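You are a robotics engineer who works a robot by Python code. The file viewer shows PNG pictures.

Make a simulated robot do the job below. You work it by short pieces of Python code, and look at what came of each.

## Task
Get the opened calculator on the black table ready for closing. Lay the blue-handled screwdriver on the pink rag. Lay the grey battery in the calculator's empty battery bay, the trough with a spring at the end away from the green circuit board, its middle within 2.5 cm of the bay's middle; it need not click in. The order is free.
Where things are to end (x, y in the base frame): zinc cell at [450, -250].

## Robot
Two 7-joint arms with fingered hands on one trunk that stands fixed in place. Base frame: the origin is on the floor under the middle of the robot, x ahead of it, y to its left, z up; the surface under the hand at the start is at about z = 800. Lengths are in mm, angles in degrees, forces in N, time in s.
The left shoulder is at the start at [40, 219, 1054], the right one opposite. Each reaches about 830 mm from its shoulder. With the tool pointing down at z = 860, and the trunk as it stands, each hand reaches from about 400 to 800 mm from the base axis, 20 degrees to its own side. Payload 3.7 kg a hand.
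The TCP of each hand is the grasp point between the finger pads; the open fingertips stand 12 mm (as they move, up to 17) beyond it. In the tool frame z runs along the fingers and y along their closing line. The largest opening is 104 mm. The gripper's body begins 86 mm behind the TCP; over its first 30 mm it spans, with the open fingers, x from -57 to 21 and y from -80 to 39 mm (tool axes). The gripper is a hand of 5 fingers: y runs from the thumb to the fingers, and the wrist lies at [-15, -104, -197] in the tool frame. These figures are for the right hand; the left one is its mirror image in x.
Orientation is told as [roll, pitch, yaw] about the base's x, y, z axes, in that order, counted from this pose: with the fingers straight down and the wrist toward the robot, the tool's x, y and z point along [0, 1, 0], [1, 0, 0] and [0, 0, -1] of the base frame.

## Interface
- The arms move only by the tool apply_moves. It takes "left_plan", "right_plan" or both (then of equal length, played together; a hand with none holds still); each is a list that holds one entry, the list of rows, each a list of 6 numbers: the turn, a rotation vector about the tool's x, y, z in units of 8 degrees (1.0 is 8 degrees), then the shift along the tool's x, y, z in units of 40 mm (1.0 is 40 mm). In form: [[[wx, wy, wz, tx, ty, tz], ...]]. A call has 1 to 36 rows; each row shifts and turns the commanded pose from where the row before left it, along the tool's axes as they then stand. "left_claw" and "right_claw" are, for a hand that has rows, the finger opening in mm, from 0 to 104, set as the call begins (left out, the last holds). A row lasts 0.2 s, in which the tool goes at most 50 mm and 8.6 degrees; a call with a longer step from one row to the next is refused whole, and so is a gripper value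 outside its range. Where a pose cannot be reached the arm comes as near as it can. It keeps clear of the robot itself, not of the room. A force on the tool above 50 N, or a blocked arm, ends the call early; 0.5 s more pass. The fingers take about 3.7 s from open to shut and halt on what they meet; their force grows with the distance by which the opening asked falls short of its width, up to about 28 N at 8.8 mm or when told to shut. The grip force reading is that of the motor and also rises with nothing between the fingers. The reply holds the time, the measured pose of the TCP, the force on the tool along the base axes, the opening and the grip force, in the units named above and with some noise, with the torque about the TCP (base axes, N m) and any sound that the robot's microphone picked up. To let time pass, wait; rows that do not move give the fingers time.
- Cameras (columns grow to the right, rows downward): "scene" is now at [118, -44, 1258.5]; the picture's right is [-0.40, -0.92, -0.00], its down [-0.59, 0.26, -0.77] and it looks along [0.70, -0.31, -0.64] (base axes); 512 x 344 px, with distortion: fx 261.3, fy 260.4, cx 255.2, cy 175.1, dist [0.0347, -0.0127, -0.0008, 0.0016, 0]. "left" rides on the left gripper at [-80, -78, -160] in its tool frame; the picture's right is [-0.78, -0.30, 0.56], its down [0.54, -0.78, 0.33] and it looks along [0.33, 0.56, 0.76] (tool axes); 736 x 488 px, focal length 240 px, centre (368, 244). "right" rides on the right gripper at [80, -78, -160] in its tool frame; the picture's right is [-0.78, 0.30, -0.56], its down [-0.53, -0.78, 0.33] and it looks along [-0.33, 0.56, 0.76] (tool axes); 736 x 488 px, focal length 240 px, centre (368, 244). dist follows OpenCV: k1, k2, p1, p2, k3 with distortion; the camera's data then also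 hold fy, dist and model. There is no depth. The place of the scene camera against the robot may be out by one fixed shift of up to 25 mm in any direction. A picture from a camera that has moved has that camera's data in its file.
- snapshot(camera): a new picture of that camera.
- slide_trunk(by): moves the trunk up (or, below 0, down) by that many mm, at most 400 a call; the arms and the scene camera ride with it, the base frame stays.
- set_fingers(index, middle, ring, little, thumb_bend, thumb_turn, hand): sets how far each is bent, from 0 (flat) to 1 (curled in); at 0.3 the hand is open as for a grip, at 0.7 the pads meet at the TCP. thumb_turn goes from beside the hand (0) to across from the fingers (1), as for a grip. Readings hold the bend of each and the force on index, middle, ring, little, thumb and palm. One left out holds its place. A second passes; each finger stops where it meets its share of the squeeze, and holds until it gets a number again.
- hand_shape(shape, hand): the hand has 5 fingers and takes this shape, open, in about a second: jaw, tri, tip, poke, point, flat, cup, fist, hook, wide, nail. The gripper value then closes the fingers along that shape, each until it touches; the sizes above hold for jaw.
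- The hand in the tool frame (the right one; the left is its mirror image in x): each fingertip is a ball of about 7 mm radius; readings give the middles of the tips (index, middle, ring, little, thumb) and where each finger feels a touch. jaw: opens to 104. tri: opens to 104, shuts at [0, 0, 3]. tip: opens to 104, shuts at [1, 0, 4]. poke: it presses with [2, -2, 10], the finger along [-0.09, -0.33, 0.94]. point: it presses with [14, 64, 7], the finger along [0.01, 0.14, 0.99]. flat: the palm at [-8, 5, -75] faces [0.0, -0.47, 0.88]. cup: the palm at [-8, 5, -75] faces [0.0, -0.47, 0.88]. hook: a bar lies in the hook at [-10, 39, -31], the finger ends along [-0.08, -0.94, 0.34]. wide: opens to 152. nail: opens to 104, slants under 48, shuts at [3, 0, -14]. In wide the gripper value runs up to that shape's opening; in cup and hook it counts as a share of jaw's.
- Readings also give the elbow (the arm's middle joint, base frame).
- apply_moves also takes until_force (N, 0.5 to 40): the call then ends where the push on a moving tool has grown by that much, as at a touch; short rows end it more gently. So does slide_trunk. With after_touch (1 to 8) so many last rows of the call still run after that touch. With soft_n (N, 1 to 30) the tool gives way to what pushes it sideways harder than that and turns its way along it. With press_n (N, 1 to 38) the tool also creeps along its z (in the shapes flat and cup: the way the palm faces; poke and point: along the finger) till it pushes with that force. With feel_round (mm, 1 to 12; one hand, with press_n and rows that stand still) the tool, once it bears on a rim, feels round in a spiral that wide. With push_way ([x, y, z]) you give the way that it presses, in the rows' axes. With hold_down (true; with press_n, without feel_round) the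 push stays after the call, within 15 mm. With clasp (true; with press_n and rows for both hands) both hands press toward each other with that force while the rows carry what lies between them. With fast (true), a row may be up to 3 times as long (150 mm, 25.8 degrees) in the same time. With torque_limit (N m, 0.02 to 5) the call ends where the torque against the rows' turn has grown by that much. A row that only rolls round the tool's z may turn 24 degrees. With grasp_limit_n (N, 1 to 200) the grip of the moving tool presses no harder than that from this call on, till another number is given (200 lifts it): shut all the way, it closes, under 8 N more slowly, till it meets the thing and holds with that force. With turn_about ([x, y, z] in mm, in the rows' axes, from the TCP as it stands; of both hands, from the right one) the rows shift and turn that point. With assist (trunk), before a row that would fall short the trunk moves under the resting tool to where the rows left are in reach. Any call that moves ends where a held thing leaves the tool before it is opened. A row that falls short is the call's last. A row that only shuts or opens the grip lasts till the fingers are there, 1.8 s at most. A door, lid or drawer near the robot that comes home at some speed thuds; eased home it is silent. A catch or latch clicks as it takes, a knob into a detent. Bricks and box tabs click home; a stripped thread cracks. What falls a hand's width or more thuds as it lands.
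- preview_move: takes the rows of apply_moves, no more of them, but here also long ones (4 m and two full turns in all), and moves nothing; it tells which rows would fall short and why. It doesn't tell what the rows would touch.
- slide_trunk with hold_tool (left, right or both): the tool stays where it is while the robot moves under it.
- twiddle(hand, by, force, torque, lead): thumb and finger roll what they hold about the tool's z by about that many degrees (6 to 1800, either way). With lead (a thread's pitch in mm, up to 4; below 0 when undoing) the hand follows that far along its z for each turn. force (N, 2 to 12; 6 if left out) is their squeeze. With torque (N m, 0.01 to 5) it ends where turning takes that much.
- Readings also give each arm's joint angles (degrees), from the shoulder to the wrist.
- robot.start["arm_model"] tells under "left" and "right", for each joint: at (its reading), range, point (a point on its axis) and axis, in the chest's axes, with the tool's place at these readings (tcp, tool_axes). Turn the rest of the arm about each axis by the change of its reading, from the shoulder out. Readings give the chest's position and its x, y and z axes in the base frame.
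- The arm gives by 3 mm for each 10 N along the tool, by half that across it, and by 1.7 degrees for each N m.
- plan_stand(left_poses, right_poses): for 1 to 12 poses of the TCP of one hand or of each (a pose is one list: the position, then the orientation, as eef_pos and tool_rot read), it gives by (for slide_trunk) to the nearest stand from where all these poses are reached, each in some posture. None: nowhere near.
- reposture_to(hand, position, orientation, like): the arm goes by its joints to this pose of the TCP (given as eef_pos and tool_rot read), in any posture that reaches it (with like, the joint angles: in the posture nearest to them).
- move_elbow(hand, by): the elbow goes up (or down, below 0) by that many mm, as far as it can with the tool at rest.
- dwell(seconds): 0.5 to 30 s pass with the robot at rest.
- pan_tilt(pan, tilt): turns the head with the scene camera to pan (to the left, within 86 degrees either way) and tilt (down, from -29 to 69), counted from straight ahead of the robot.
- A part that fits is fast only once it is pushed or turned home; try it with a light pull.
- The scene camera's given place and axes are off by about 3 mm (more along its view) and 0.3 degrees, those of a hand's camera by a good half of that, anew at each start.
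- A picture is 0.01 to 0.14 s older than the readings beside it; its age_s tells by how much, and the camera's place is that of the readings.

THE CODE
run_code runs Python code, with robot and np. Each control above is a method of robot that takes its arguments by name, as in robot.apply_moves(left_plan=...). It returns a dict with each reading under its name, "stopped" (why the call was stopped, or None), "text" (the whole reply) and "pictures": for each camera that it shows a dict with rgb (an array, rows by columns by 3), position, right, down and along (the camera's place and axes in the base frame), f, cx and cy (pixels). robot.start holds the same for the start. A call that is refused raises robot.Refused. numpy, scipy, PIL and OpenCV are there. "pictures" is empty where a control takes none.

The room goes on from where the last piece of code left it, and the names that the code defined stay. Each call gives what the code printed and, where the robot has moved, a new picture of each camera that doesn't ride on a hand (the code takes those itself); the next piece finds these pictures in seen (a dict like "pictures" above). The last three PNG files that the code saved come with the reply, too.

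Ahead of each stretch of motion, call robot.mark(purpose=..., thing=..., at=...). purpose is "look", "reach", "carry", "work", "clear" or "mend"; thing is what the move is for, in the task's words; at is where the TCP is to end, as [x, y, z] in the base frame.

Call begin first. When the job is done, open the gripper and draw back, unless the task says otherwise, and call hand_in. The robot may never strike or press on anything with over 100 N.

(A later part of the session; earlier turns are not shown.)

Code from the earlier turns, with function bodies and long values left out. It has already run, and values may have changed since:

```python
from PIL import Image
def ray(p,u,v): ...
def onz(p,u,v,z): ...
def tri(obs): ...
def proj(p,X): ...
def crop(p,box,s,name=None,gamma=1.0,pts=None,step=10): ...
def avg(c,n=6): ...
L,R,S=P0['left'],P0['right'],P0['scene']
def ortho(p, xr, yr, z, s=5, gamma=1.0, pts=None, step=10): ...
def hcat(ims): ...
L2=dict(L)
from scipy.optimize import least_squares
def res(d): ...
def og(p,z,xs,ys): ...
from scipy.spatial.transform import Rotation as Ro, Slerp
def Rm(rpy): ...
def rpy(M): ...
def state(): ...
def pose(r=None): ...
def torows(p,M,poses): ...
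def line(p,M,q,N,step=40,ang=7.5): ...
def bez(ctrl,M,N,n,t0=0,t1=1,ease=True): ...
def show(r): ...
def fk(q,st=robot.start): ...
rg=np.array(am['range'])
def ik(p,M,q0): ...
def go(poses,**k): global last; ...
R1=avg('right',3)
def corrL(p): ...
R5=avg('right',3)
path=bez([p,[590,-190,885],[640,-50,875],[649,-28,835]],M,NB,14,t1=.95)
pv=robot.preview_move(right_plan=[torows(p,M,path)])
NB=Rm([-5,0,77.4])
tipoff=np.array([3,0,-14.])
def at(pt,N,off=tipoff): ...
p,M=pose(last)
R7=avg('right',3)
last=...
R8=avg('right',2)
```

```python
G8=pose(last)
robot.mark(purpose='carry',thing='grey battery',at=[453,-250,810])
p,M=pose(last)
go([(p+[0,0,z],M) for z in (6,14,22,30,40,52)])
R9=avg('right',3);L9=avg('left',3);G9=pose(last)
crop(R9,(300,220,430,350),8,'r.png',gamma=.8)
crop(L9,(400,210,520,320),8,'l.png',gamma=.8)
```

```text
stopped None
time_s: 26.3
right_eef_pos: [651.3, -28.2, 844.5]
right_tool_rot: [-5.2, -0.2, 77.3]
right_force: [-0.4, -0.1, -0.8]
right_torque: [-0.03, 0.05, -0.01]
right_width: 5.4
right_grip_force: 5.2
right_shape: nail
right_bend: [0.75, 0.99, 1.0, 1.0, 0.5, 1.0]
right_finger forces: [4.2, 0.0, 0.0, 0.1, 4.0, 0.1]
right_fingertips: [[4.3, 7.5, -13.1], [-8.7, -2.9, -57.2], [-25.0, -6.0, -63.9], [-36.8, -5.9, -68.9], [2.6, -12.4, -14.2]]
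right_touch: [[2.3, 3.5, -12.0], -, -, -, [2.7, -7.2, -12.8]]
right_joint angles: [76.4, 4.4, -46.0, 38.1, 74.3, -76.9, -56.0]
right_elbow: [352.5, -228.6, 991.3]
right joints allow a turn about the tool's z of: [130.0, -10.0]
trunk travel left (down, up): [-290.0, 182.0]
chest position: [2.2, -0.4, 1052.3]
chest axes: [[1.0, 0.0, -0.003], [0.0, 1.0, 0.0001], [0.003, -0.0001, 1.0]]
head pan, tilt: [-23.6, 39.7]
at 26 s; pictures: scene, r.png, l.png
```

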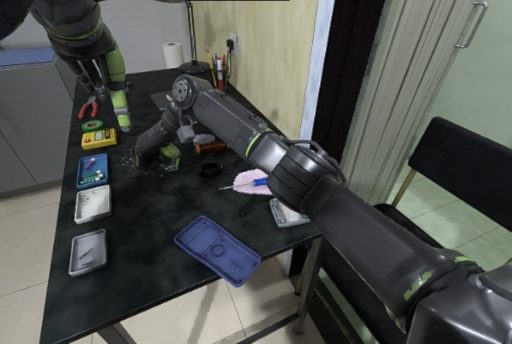

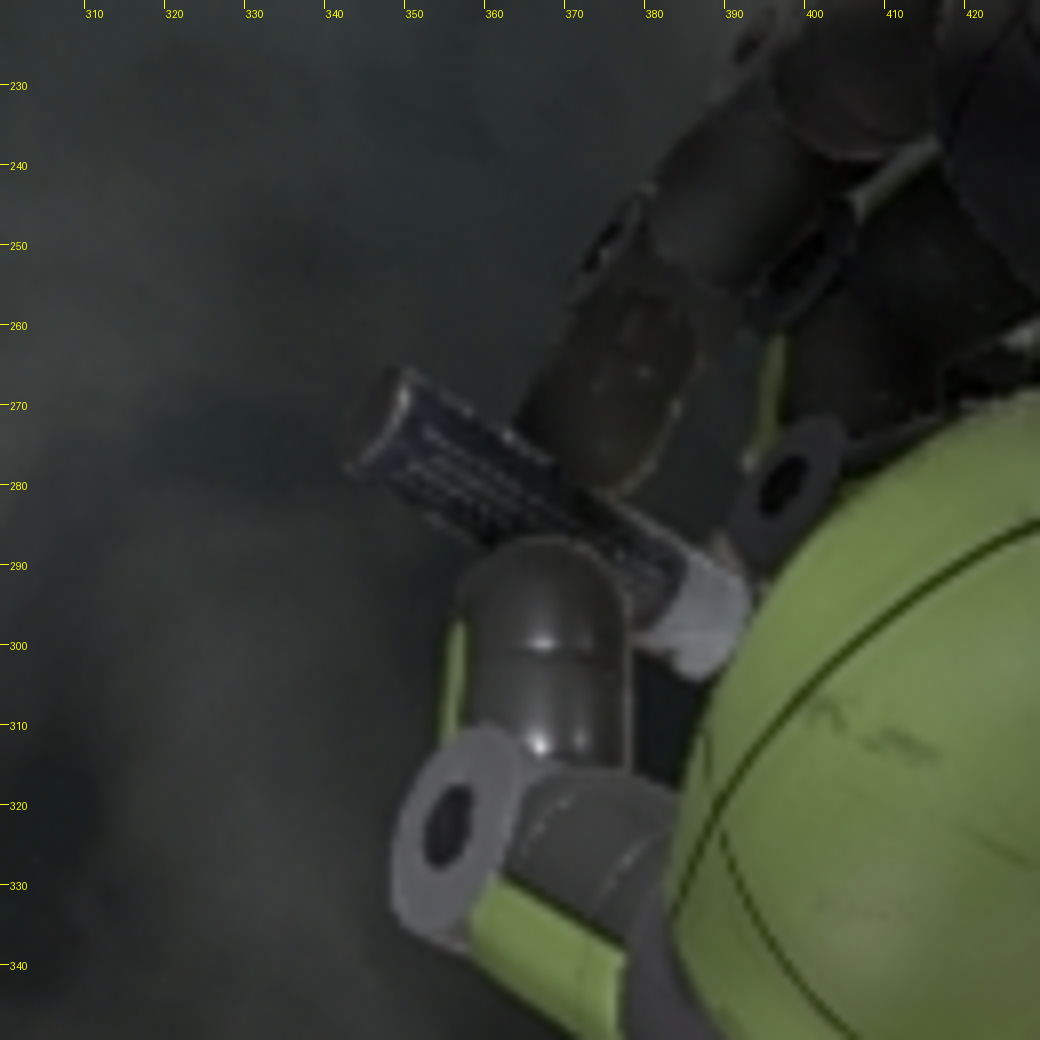

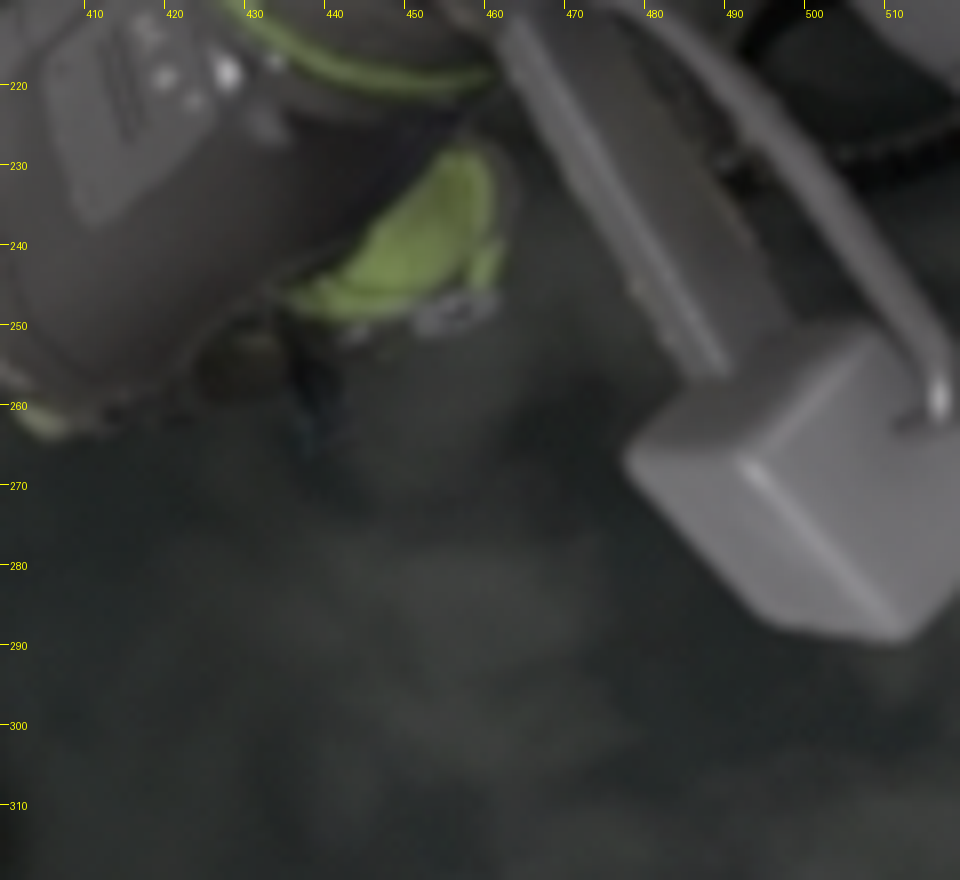

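```python
e0=onz(R8,347,272,806.3);e1=onz(R8,387.5,297.5,806.3)
print(e0,e1,np.linalg.norm(e1-e0),np.degrees(np.arctan2(*(e1-e0)[[1,0]])))
b0,b1=[G8[1].T@(e-G8[0]) for e in (e0,e1)];bc=(b0+b1)/2;print(b0,b1,bc)
p,M=pose(last)
for yaw,n in ((79,12),(-101,26)):
    N=Rm([-5,0,yaw]);q,_=at([450.5,-250.3,838],N,bc)
    path=bez([p,[600,-80,865],q+[15,20,35],q],M,N,n)+[(q-[0,0,20],N)]
    print(yaw,robot.preview_move(right_plan=[torows(p,M,path)])['text'])
```

```text
[626.68921151 -24.61815068 806.3       ] [667.49157135 -32.36819122 806.3       ] 41.531863632441414 -10.754703720869276
[ 26.18151621  -0.38612554 -14.43449124] [-15.15491317   1.02366681 -10.66516924] [  5.51330152   0.31877064 -12.54983024]
79 every row is in reach
right fingertips at the last pose, as now bent (base frame): [[454.0, -244.0, 820.0], [461.0, -256.0, 864.0], [476.0, -261.0, 872.0], [487.0, -264.0, 878.0], [451.0, -264.0, 821.0]]
-101 every row is in reach
right fingertips at the last pose, as now bent (base frame): [[449.0, -258.0, 820.0], [442.0, -246.0, 864.0], [427.0, -241.0, 872.0], [416.0, -238.0, 878.0], [452.0, -239.0, 821.0]]
at 26 s; pictures: scene
```

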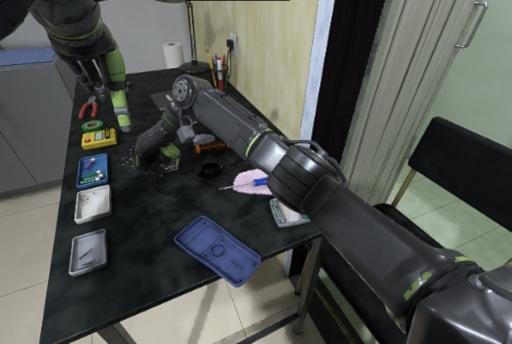

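```python
def ikm(p,M,q0):
    mid=rg.mean(1);h=(rg[:,1]-rg[:,0])/2
    def f(q):
        a,B,_=fk(q);return np.r_[a-p,Ro.from_matrix(B@M.T).as_rotvec(degrees=True)*3,((q-mid)/h)**8]
    o=least_squares(f,q0,bounds=(rg[:,0],rg[:,1]));return o.x.round(),np.abs(o.fun[:6]).max().round(1),fk(o.x)[2][3].round(),fk(o.x)[2][5].round()
for r_ in ([-5,0,79],[-5,0,-101],[0,0,-101]):
    print(r_,ikm(np.array([450,-250,810]),Rm(r_),np.array([92,36,-100,100,80,-110,160.]) if r_[2]<0 else np.array([34,35,-8,98,77,-105,-50.])))
hcat([crop(R1,(0,15,55,60),12,gamma=.7),crop(R5,(225,375,310,488),8,gamma=.8)]).save('a.png')
```

```text
[-5, 0, 79] (array([ 56.,  64., -55., 103., 101., -68., -50.]), np.float64(0.0), array([ 174., -497.,  977.]), array([ 428., -352., 1008.]))
[-5, 0, -101] (array([ 110.,   29., -127.,   95.,   97.,  -98.,  158.]), np.float64(0.0), array([ 314., -357., 1140.]), array([ 472., -148., 1008.]))
[0, 0, -101] (array([ 110.,   30., -126.,  100.,   93.,  -98.,  164.]), np.float64(0.0), array([ 310., -363., 1139.]), array([ 455., -145., 1007.]))
at 26 s; pictures: a.png
```

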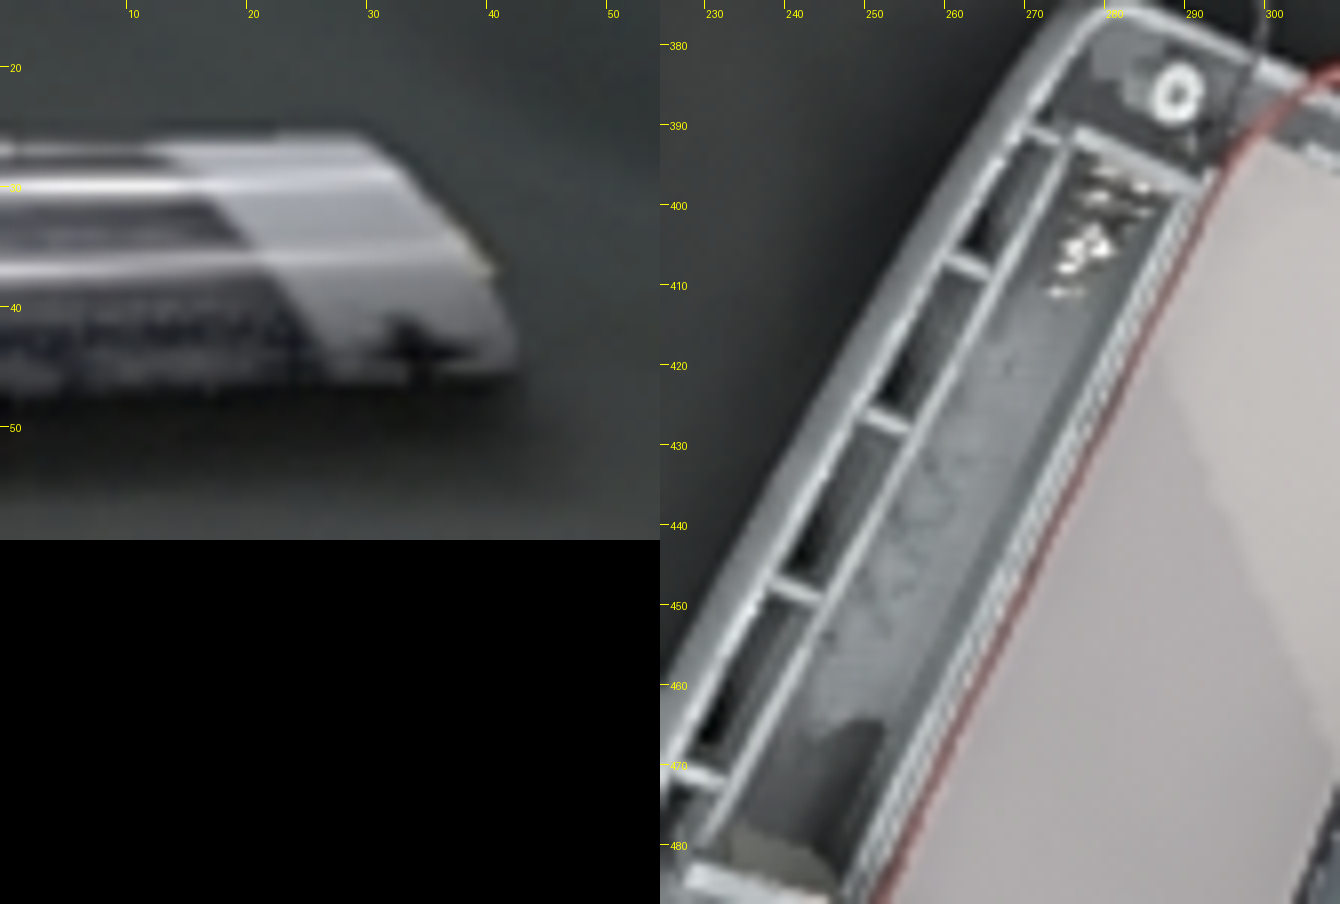

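```python
bc=np.array([4.5,0.3,-12.5])
p,M=pose(last)
NF=Rm([-4,0,-102]);q,_=at([450.5,-250.3,834],NF,bc)
n=24
pp=bez([p,[580,-130,862],q+[10,10,45],q],M,M,n)
path=[]
for i,(a,_) in enumerate(pp):
    t=(i+1)/n;e=.75*t+.25*(3*t*t-2*t**3)
    path.append((a,Rm([-5.2+1.2*e,0,77.3+(-102-77.3)*e])))
pv=robot.preview_move(right_plan=[torows(p,M,path+[(q-[0,0,18],NF)])]);print(pv['text'],q)
if 'every row is in reach' in pv['text']:
    robot.mark(purpose='carry',thing='grey battery',at=[float(q[0]),float(q[1]),809])
    go(path)
    R10=avg('right',3);G10=pose(last)
    crop(R10,(290,210,450,370),7,'r.png',gamma=.8)
    hcat([ortho(x,(400,500),(-290,-215),816,s=8) for x in (R5,R10)]).save('c.png')
```

```text
every row is in reach
right fingertips at the last pose, as now bent (base frame): [[450.0, -258.0, 818.0], [442.0, -245.0, 862.0], [427.0, -240.0, 870.0], [416.0, -237.0, 876.0], [453.0, -239.0, 819.0]] [ 445.31852994 -248.89194236  821.8443535 ]
stopped None
time_s: 32.1
right_eef_pos: [446.2, -249.6, 822.9]
right_tool_rot: [-4.3, -0.1, -101.9]
right_force: [0.0, 0.2, -0.6]
right_torque: [-0.01, -0.02, 0.0]
right_width: 5.4
right_grip_force: 4.6
right_shape: nail
right_bend: [0.75, 0.99, 1.0, 1.0, 0.5, 1.0]
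right_finger forces: [4.1, 0.1, 0.1, 0.0, 4.1, 0.1]
right_fingertips: [[4.3, 7.5, -13.1], [-8.7, -2.9, -57.2], [-25.0, -6.0, -63.9], [-36.8, -5.9, -68.9], [2.6, -12.4, -14.2]]
right_touch: [[3.2, 2.4, -11.8], -, -, -, [3.4, -7.3, -12.4]]
right_joint angles: [100.4, 34.6, -109.8, 97.7, 89.2, -111.8, 160.8]
right_elbow: [310.0, -382.6, 1093.5]
right joints allow a turn about the tool's z of: [20.0, -320.0]
trunk travel left (down, up): [-290.0, 182.0]
chest position: [2.7, -0.5, 1051.4]
chest axes: [[1.0, 0.0, -0.0024], [0.0, 1.0, 0.0008], [0.0024, -0.0008, 1.0]]
head pan, tilt: [-23.6, 39.7]
at 32 s; pictures: scene, r.png, c.png
```

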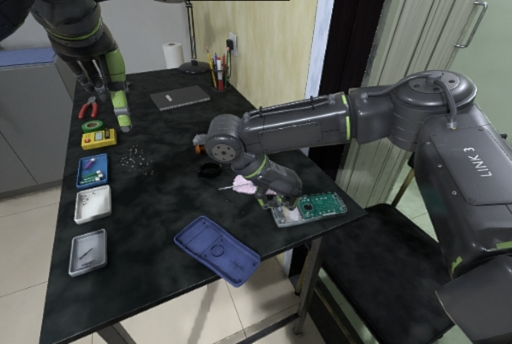

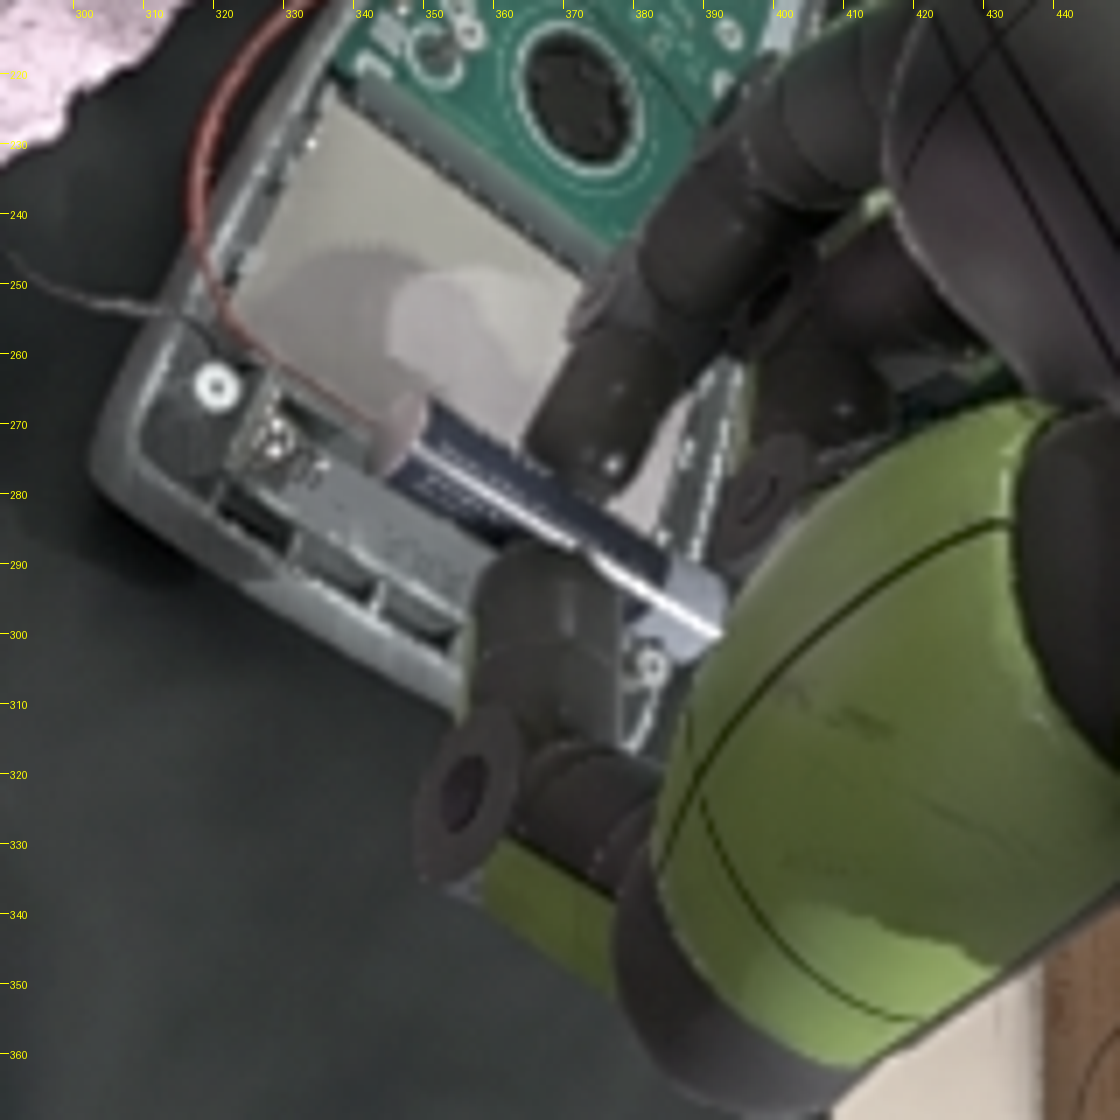

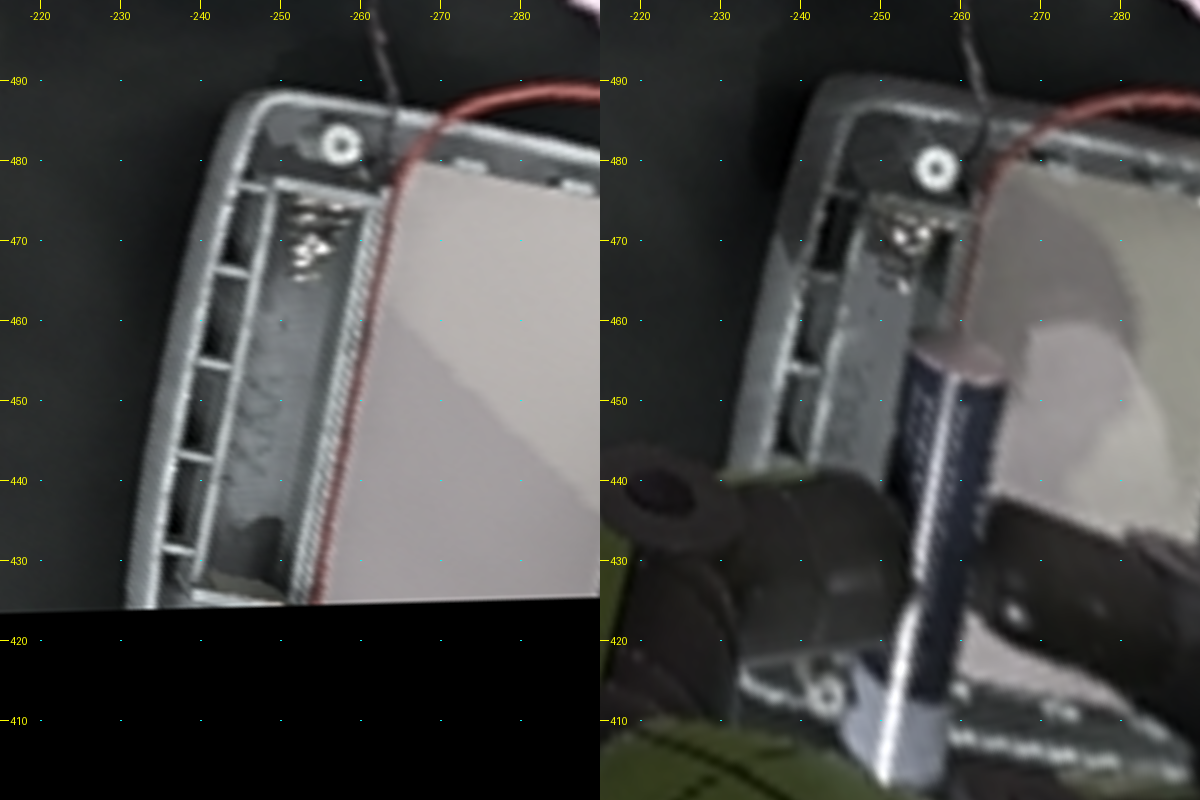

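```python
c=G10[0]+G10[1]@bc;print(c)
zb=c[2]
e0=onz(R10,346.8,272,zb+.3);e1=onz(R10,387.5,297.5,zb-.3);print(e0,e1,np.linalg.norm(e1-e0),np.degrees(np.arctan2(*(e0-e1)[[1,0]])))
def cyl(e0,e1,r=5.25):
    d=(e1-e0)/np.linalg.norm(e1-e0);u=np.cross(d,[0,0,1]);u/=np.linalg.norm(u);v=np.cross(d,u)
    return [e+r*(np.cos(a)*u+np.sin(a)*v) for e in (e0,e1) for a in np.linspace(0,2*np.pi,24)]
crop(R10,(310,245,410,325),12,'r.png',gamma=.8,pts=cyl(e0,e1))
hcat([ortho(R10,(400,500),(-280,-225),z,s=10,gamma=.8) for z in (816,zb)]+[ortho(R5,(400,500),(-280,-225),816,s=10,gamma=.8)]).save('c.png')
print(tri([(R10,320.4,264.6),(R5,289.3,386),(R,238.7,256.5)]),tri([(R10,382.5,304.7),(R,197.8,293.3)]))
```

```text
[ 451.45049115 -250.99140928  835.02791503]
[ 466.10350262 -251.30784316  835.32791503] [ 424.61529577 -244.15851276  834.72791503] 42.1039693241855 -9.777298904907433
(array([ 481.6, -255.7,  820.8]), [0.7, 0.8, 0.3]) (array([ 416.5, -242.5,  819.6]), [0.4, 0.4])
at 32 s; pictures: r.png, c.png
```

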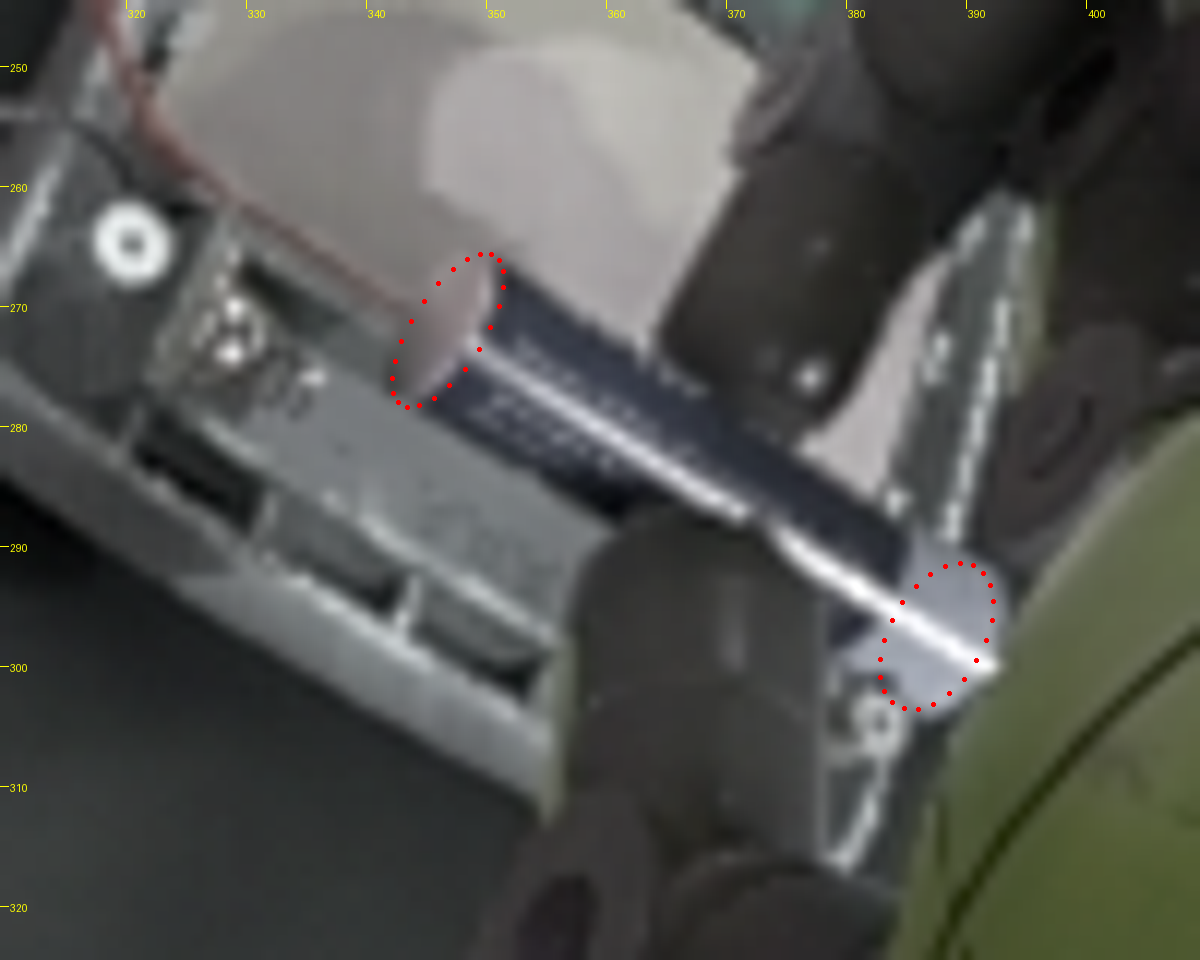

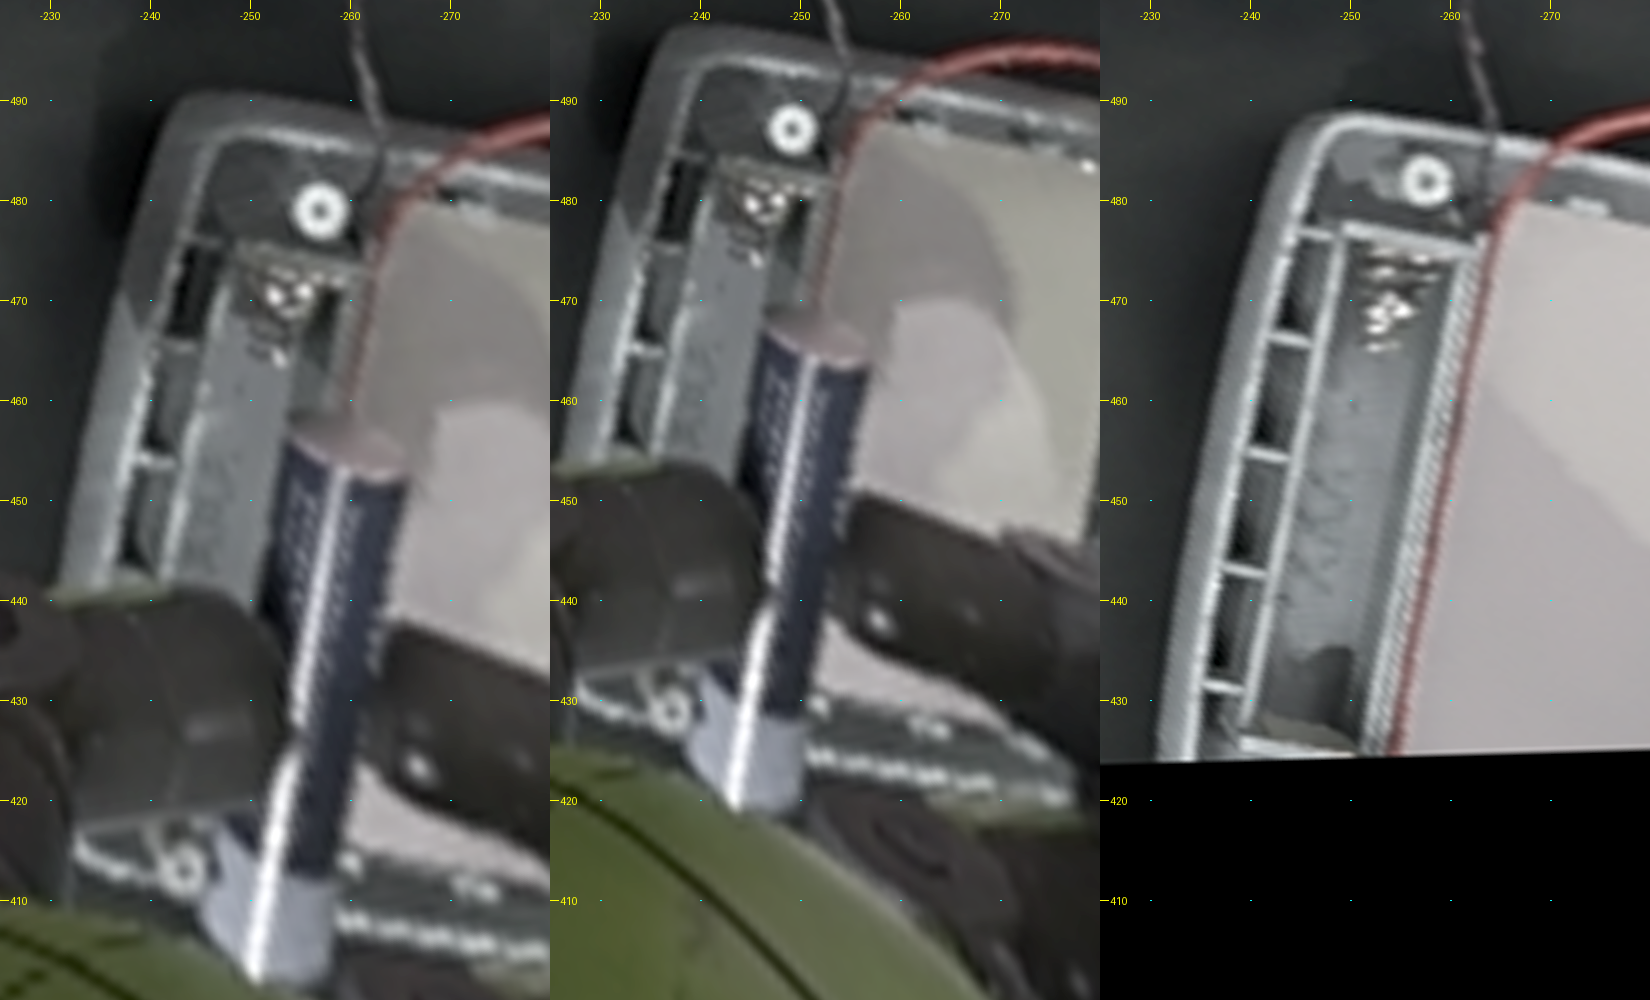

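```python
for Rr,G in ((R8,G8),(R9,G9),(R10,G10),(R,pose(robot.start))):
    print(Rr['position'],G[0],(G[1].T@(Rr['position']-G[0])).round(1),(G[1].T@Rr['along']).round(3),(G[1].T@Rr['right']).round(3))
print(fk(np.array(last['right_joint angles']),last)[0])
for i in range(3): print(robot.snapshot(camera='right')['pictures']['right']['position'])
L10=avg('left',2);S10=avg('scene',6)
Image.fromarray(L10['rgb']).save('l.png')
crop(S10,(250,175,320,235),14,'s.png')
```

```text
[542.1 -83.7 946.4] [653.5 -30.2 794.3] [  82.7  -75.9 -160.7] [-0.334  0.555  0.762] [-0.778  0.294 -0.556]
[541.5 -82.2 997.4] [651.3 -28.2 844.5] [  81.   -76.3 -161.2] [-0.336  0.555  0.761] [-0.777  0.293 -0.557]
[ 548.4 -190.5  978.1] [ 446.2 -249.6  822.9] [  75.9  -78.6 -161.5] [-0.335  0.555  0.761] [-0.776  0.295 -0.557]
[ 362.  -274.8 1186.1] [ 439.5 -357.  1025. ] [  82.6  -77.6 -160.8] [-0.336  0.554  0.761] [-0.776  0.295 -0.558]
[ 444.16137852 -247.31337307  824.528743  ]
[ 548.4 -190.5  978.1]
[ 548.4 -190.5  978.1]
[ 548.4 -190.5  978.1]
at 32 s; pictures: l.png, s.png
```

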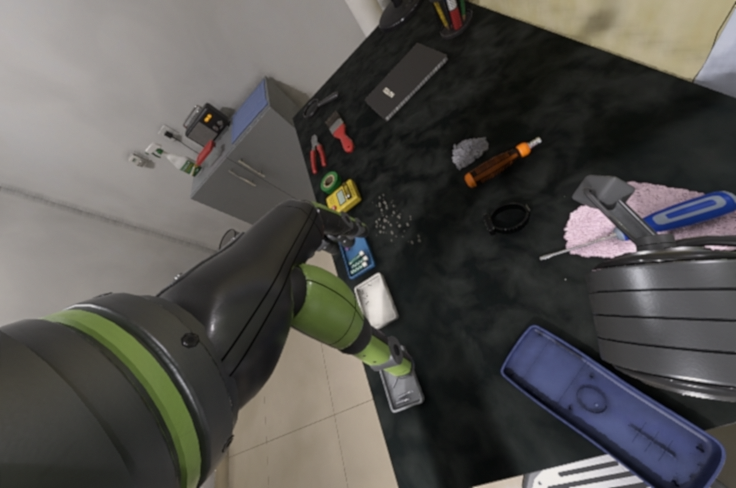

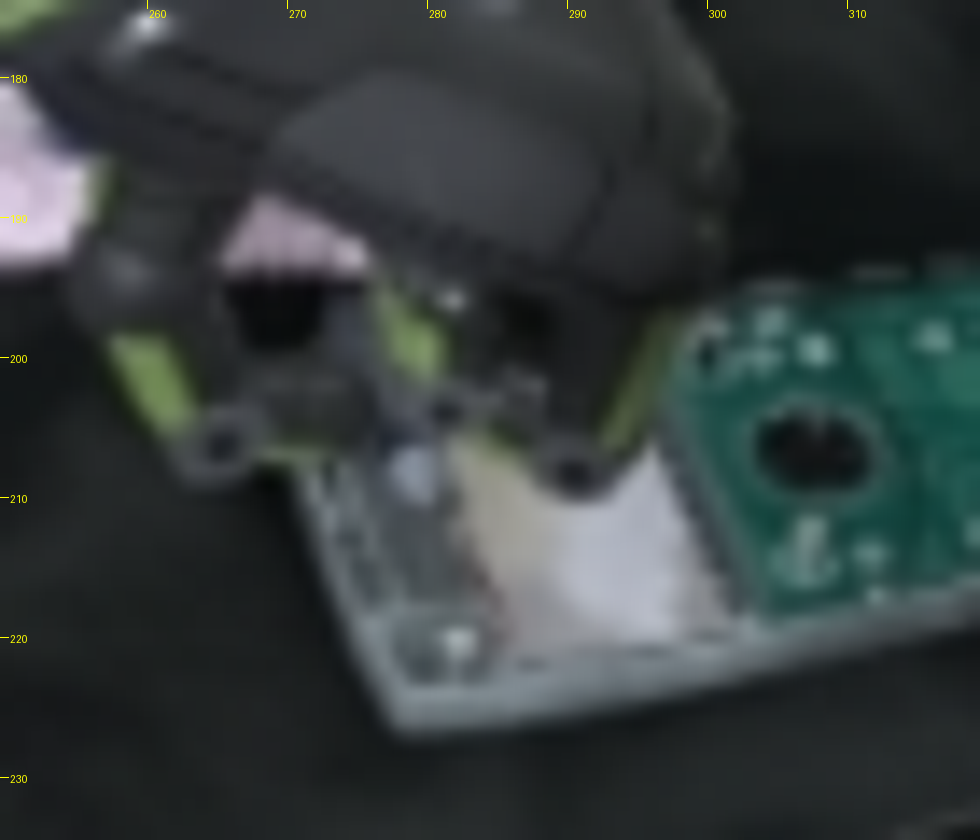

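```python
def Cm(p): return np.array([p['right'],p['down'],p['along']]).T
ec=[Cm(R8).T@(onz(R8,*uv,806.3)-R8['position']) for uv in ((346.8,272),(388.3,297.8))]
def bat(p): return [p['position']+Cm(p)@e for e in ec]
print(bat(R10))
p,M=pose(last)
N=Ro.from_euler('z',-1,degrees=True).as_matrix()@M
d=np.array([449.8,-249.3,826])-np.mean(bat(R10),0);print(d)
go([(p+d*[.6,.6,.4],N),(p+d,N)])
R11=avg('right',3);e=bat(R11);print(e)
crop(R11,(310,245,410,325),12,'r.png',gamma=.8,pts=cyl(e[0]*[1,1,0]+[0,0,816],e[1]*[1,1,0]+[0,0,816]))
hcat([ortho(x,(400,500),(-280,-225),816,s=10,gamma=.8,pts=cyl(*e)) for x in (R11,R5)]).save('c.png')
```

```text
[array([ 466.94910238, -250.7022075 ,  836.75069657]), array([ 425.00636462, -243.62529819,  836.14507752])]
[  3.8222665   -2.13624715 -10.44788704]
stopped None
time_s: 32.9
right_eef_pos: [448.7, -252.4, 810.4]
right_tool_rot: [-4.3, -0.1, -102.9]
right_force: [0.9, -0.2, 1.3]
right_torque: [0.0, -0.02, 0.01]
right_width: 5.4
right_grip_force: 5.0
right_shape: nail
right_bend: [0.75, 0.99, 1.0, 1.0, 0.5, 1.0]
right_finger forces: [4.1, 0.1, 0.0, 0.0, 4.1, 0.0]
right_fingertips: [[4.3, 7.5, -13.1], [-8.7, -2.9, -57.2], [-25.0, -6.0, -63.9], [-36.8, -5.9, -68.9], [2.6, -12.4, -14.2]]
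right_touch: [[3.0, 2.6, -11.3], -, -, -, [4.0, -6.7, -12.5]]
right_joint angles: [101.8, 33.4, -114.2, 96.2, 90.6, -108.1, 160.8]
right_elbow: [311.7, -378.8, 1102.0]
right joints allow a turn about the tool's z of: [20.0, -320.0]
trunk travel left (down, up): [-290.0, 182.0]
chest position: [2.8, -0.5, 1051.1]
chest axes: [[1.0, 0.0, -0.0025], [0.0, 1.0, 0.0008], [0.0025, -0.0008, 1.0]]
head pan, tilt: [-23.6, 39.7]
[array([ 470.95709956, -253.39306816,  825.34173694]), array([ 429.12695649, -245.6712655 ,  824.79495274])]
at 33 s; pictures: scene, r.png, c.png
```

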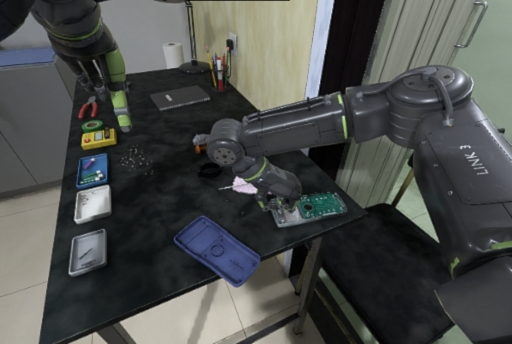

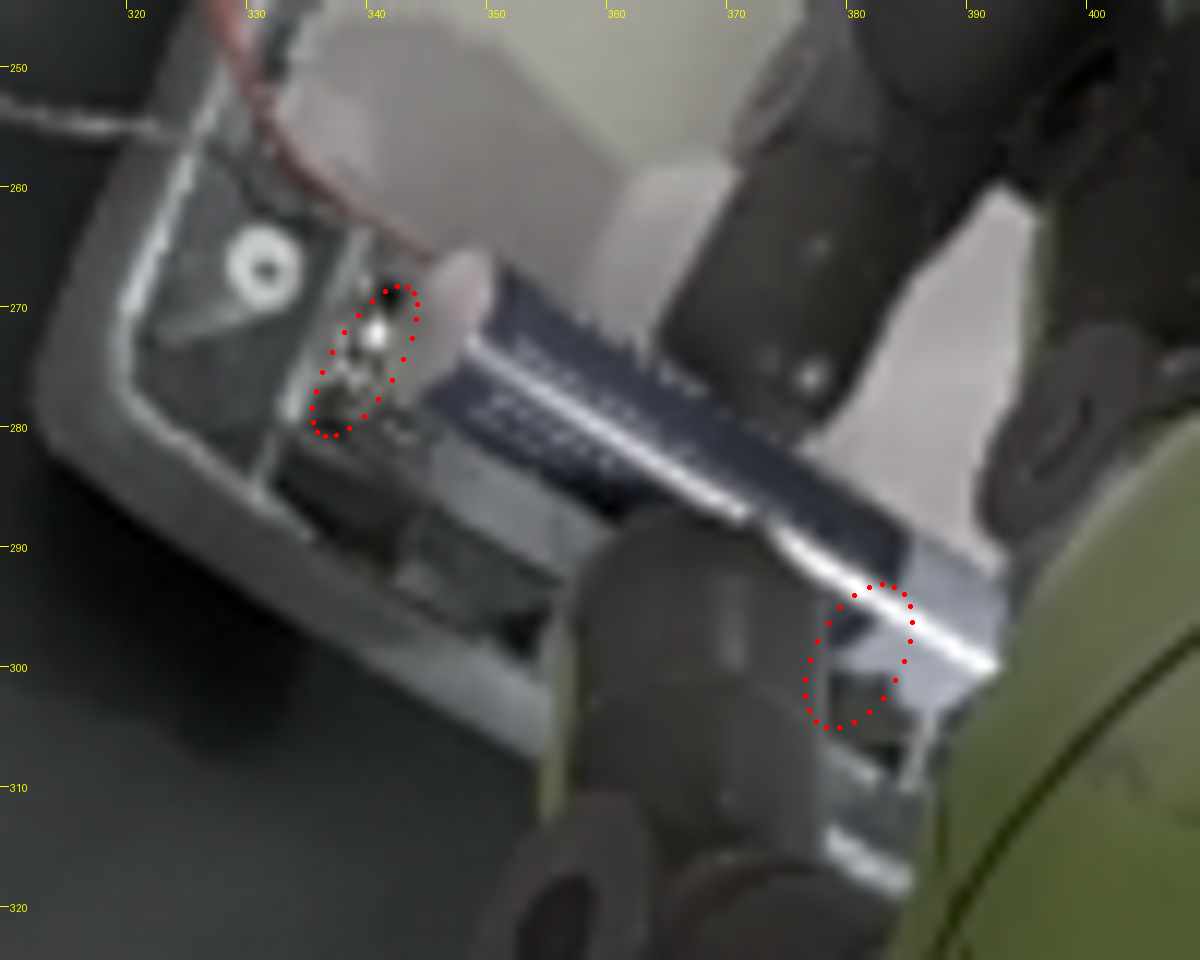

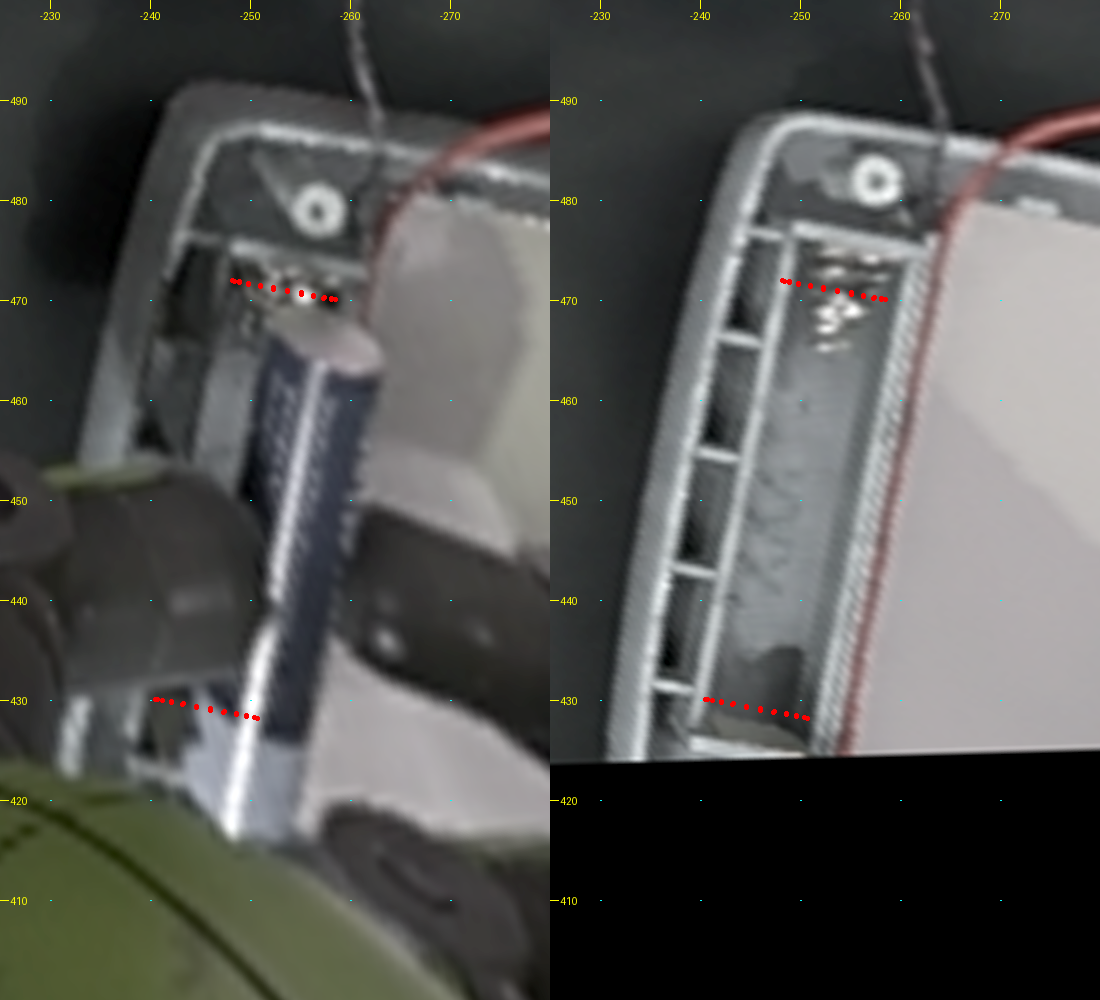

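```python
p,M=pose(last)
go([(p+[-.7,0,-z],M) for z in (1.5,3,4.5,6,7.5,9,10.5)],until_force=2)
R12=avg('right',3);e=bat(R12);print(e)
crop(R12,(310,245,410,325),12,'r.png',gamma=.8,pts=cyl(*e))
crop(avg('scene',4),(250,175,320,235),14,'s.png')
```

```text
stopped stopped in row 7 (right hand): the force on the tool changed by as much as was asked; the commanded pose now lies on the row's line, as far along as the tool got
time_s: 34.8
right_eef_pos: [450.0, -251.7, 807.0]
right_tool_rot: [-4.3, -0.1, -102.9]
right_force: [-0.1, 0.1, 1.5]
right_torque: [0.03, -0.05, -0.01]
right_width: 5.5
right_grip_force: 4.9
right_shape: nail
right_bend: [0.75, 0.99, 1.0, 1.0, 0.5, 1.0]
right_finger forces: [5.4, 0.1, 0.0, 0.1, 4.8, 0.1]
right_fingertips: [[4.3, 7.5, -13.1], [-8.7, -2.9, -57.2], [-25.0, -6.0, -63.9], [-36.8, -5.9, -68.9], [2.6, -12.4, -14.2]]
right_touch: [[3.6, 4.2, -10.7], -, -, -, [4.0, -7.6, -13.0]]
right_joint angles: [103.5, 32.3, -118.0, 96.0, 92.0, -105.1, 160.9]
right_elbow: [309.7, -374.3, 1107.6]
right joints allow a turn about the tool's z of: [20.0, -320.0]
trunk travel left (down, up): [-290.0, 182.0]
chest position: [2.5, -0.4, 1051.0]
chest axes: [[1.0, 0.0, -0.0023], [0.0, 1.0, 0.0008], [0.0023, -0.0008, 1.0]]
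head pan, tilt: [-23.6, 39.7]
stopped in row 7 (right hand): the force on the tool changed by as much as was asked; the commanded pose now lies on the row's line, as far along as the tool got
[array([ 471.200155  , -254.04586774,  817.49384288]), array([ 429.37219186, -246.32647971,  816.83894003])]
at 35 s; pictures: scene, r.png, s.png
```

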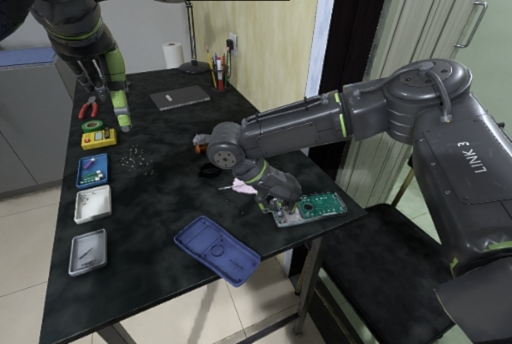

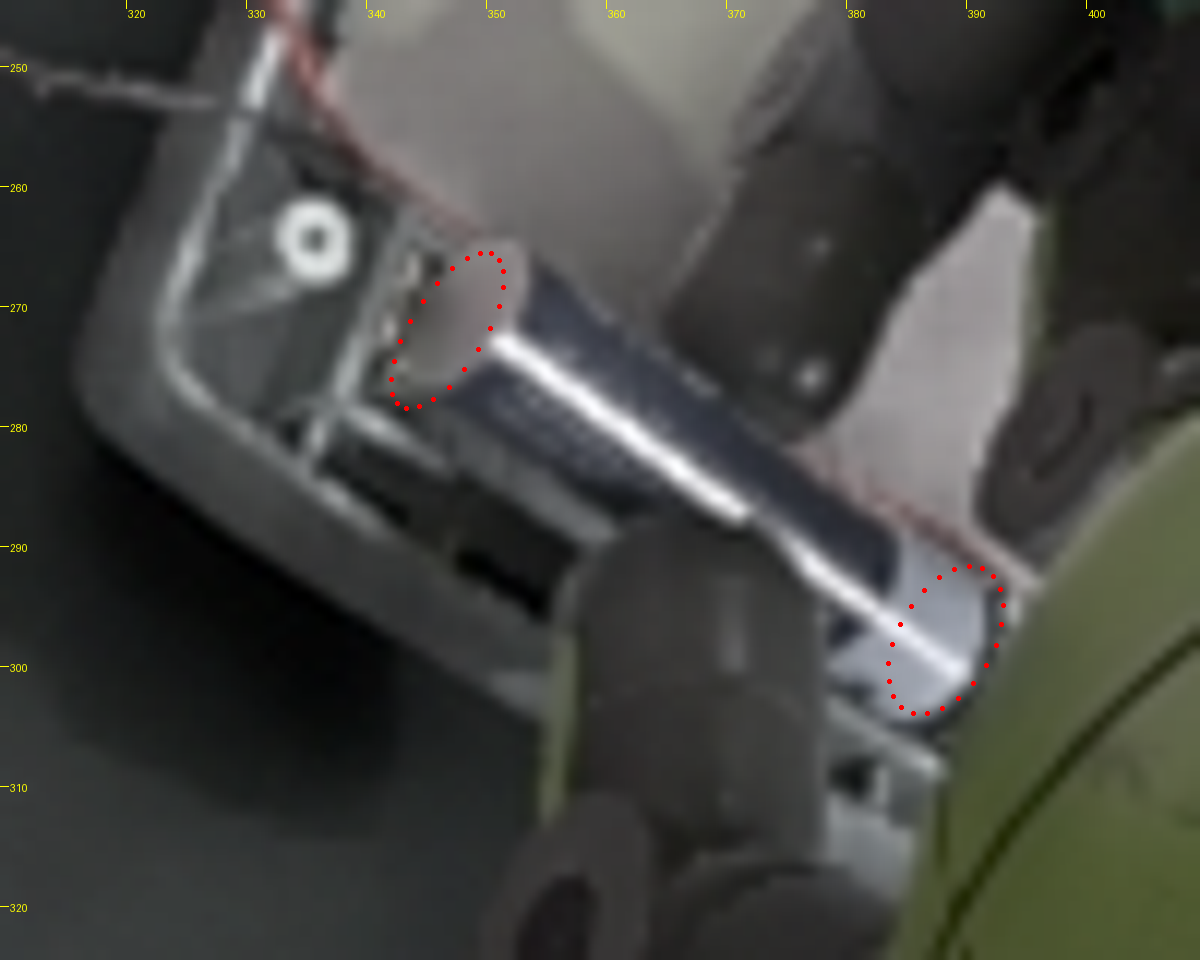

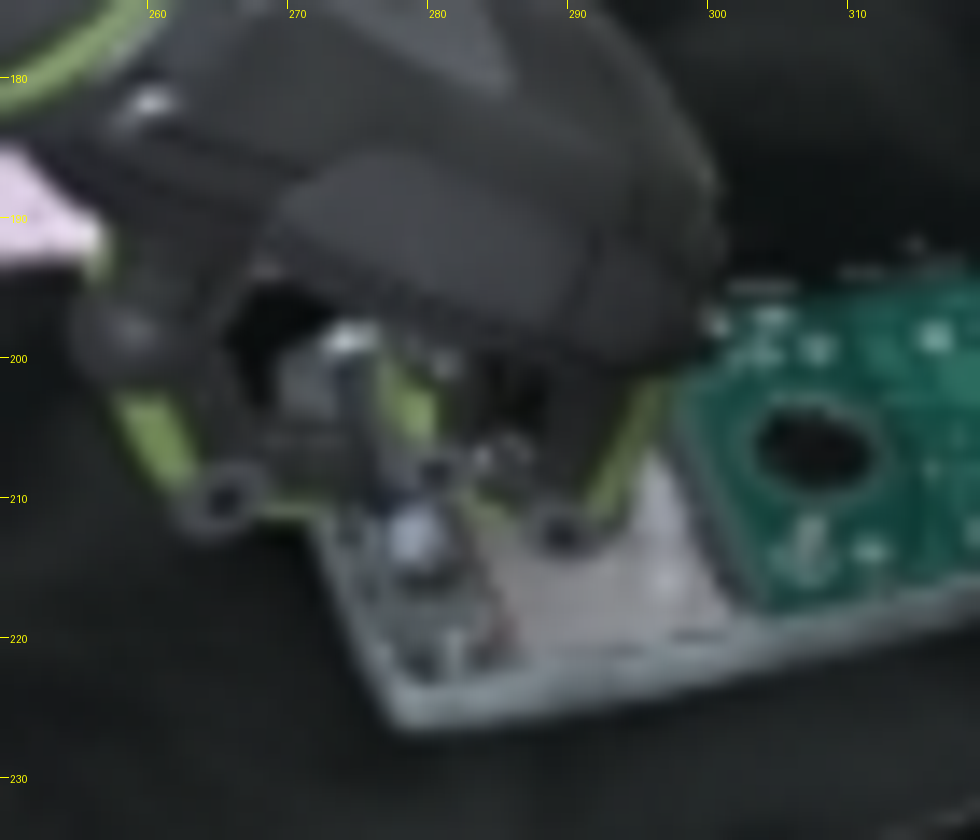

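```python
robot.mark(purpose='clear',thing='grey battery',at=[450,-252,840])
p,M=pose(last)
go([(p+[0,0,z],M) for z in (0.3,.8,1.5,2.5,4,6)],right_claw=18)
R13=avg('right',3)
crop(R13,(310,245,410,325),12,'r.png',gamma=.8)
crop(avg('scene',4),(250,175,320,235),14,'s.png')
```

```text
stopped None
time_s: 37.0
right_eef_pos: [450.4, -253.1, 811.1]
right_tool_rot: [-4.3, 0.0, -102.9]
right_force: [-0.2, 0.4, -0.7]
right_torque: [0.03, 0.01, 0.02]
right_width: 18.4
right_grip_force: 0.1
right_shape: nail
right_bend: [0.72, 0.93, 0.95, 0.96, 0.5, 1.0]
right_finger forces: [0.0, 0.1, 0.0, 0.0, 0.0, 0.0]
right_fingertips: [[2.4, 16.4, -14.3], [-8.7, -3.1, -46.7], [-25.0, -6.6, -55.0], [-36.3, -8.2, -61.6], [2.7, -17.1, -15.1]]
right_joint angles: [104.2, 32.6, -117.6, 96.1, 92.4, -105.7, 160.6]
right_elbow: [311.7, -373.3, 1110.8]
right joints allow a turn about the tool's z of: [20.0, -320.0]
trunk travel left (down, up): [-290.0, 182.0]
chest position: [2.6, -0.5, 1051.0]
chest axes: [[1.0, 0.0, -0.0024], [0.0, 1.0, 0.0008], [0.0024, -0.0008, 1.0]]
head pan, tilt: [-23.6, 39.7]
at 37 s; pictures: scene, r.png, s.png
```

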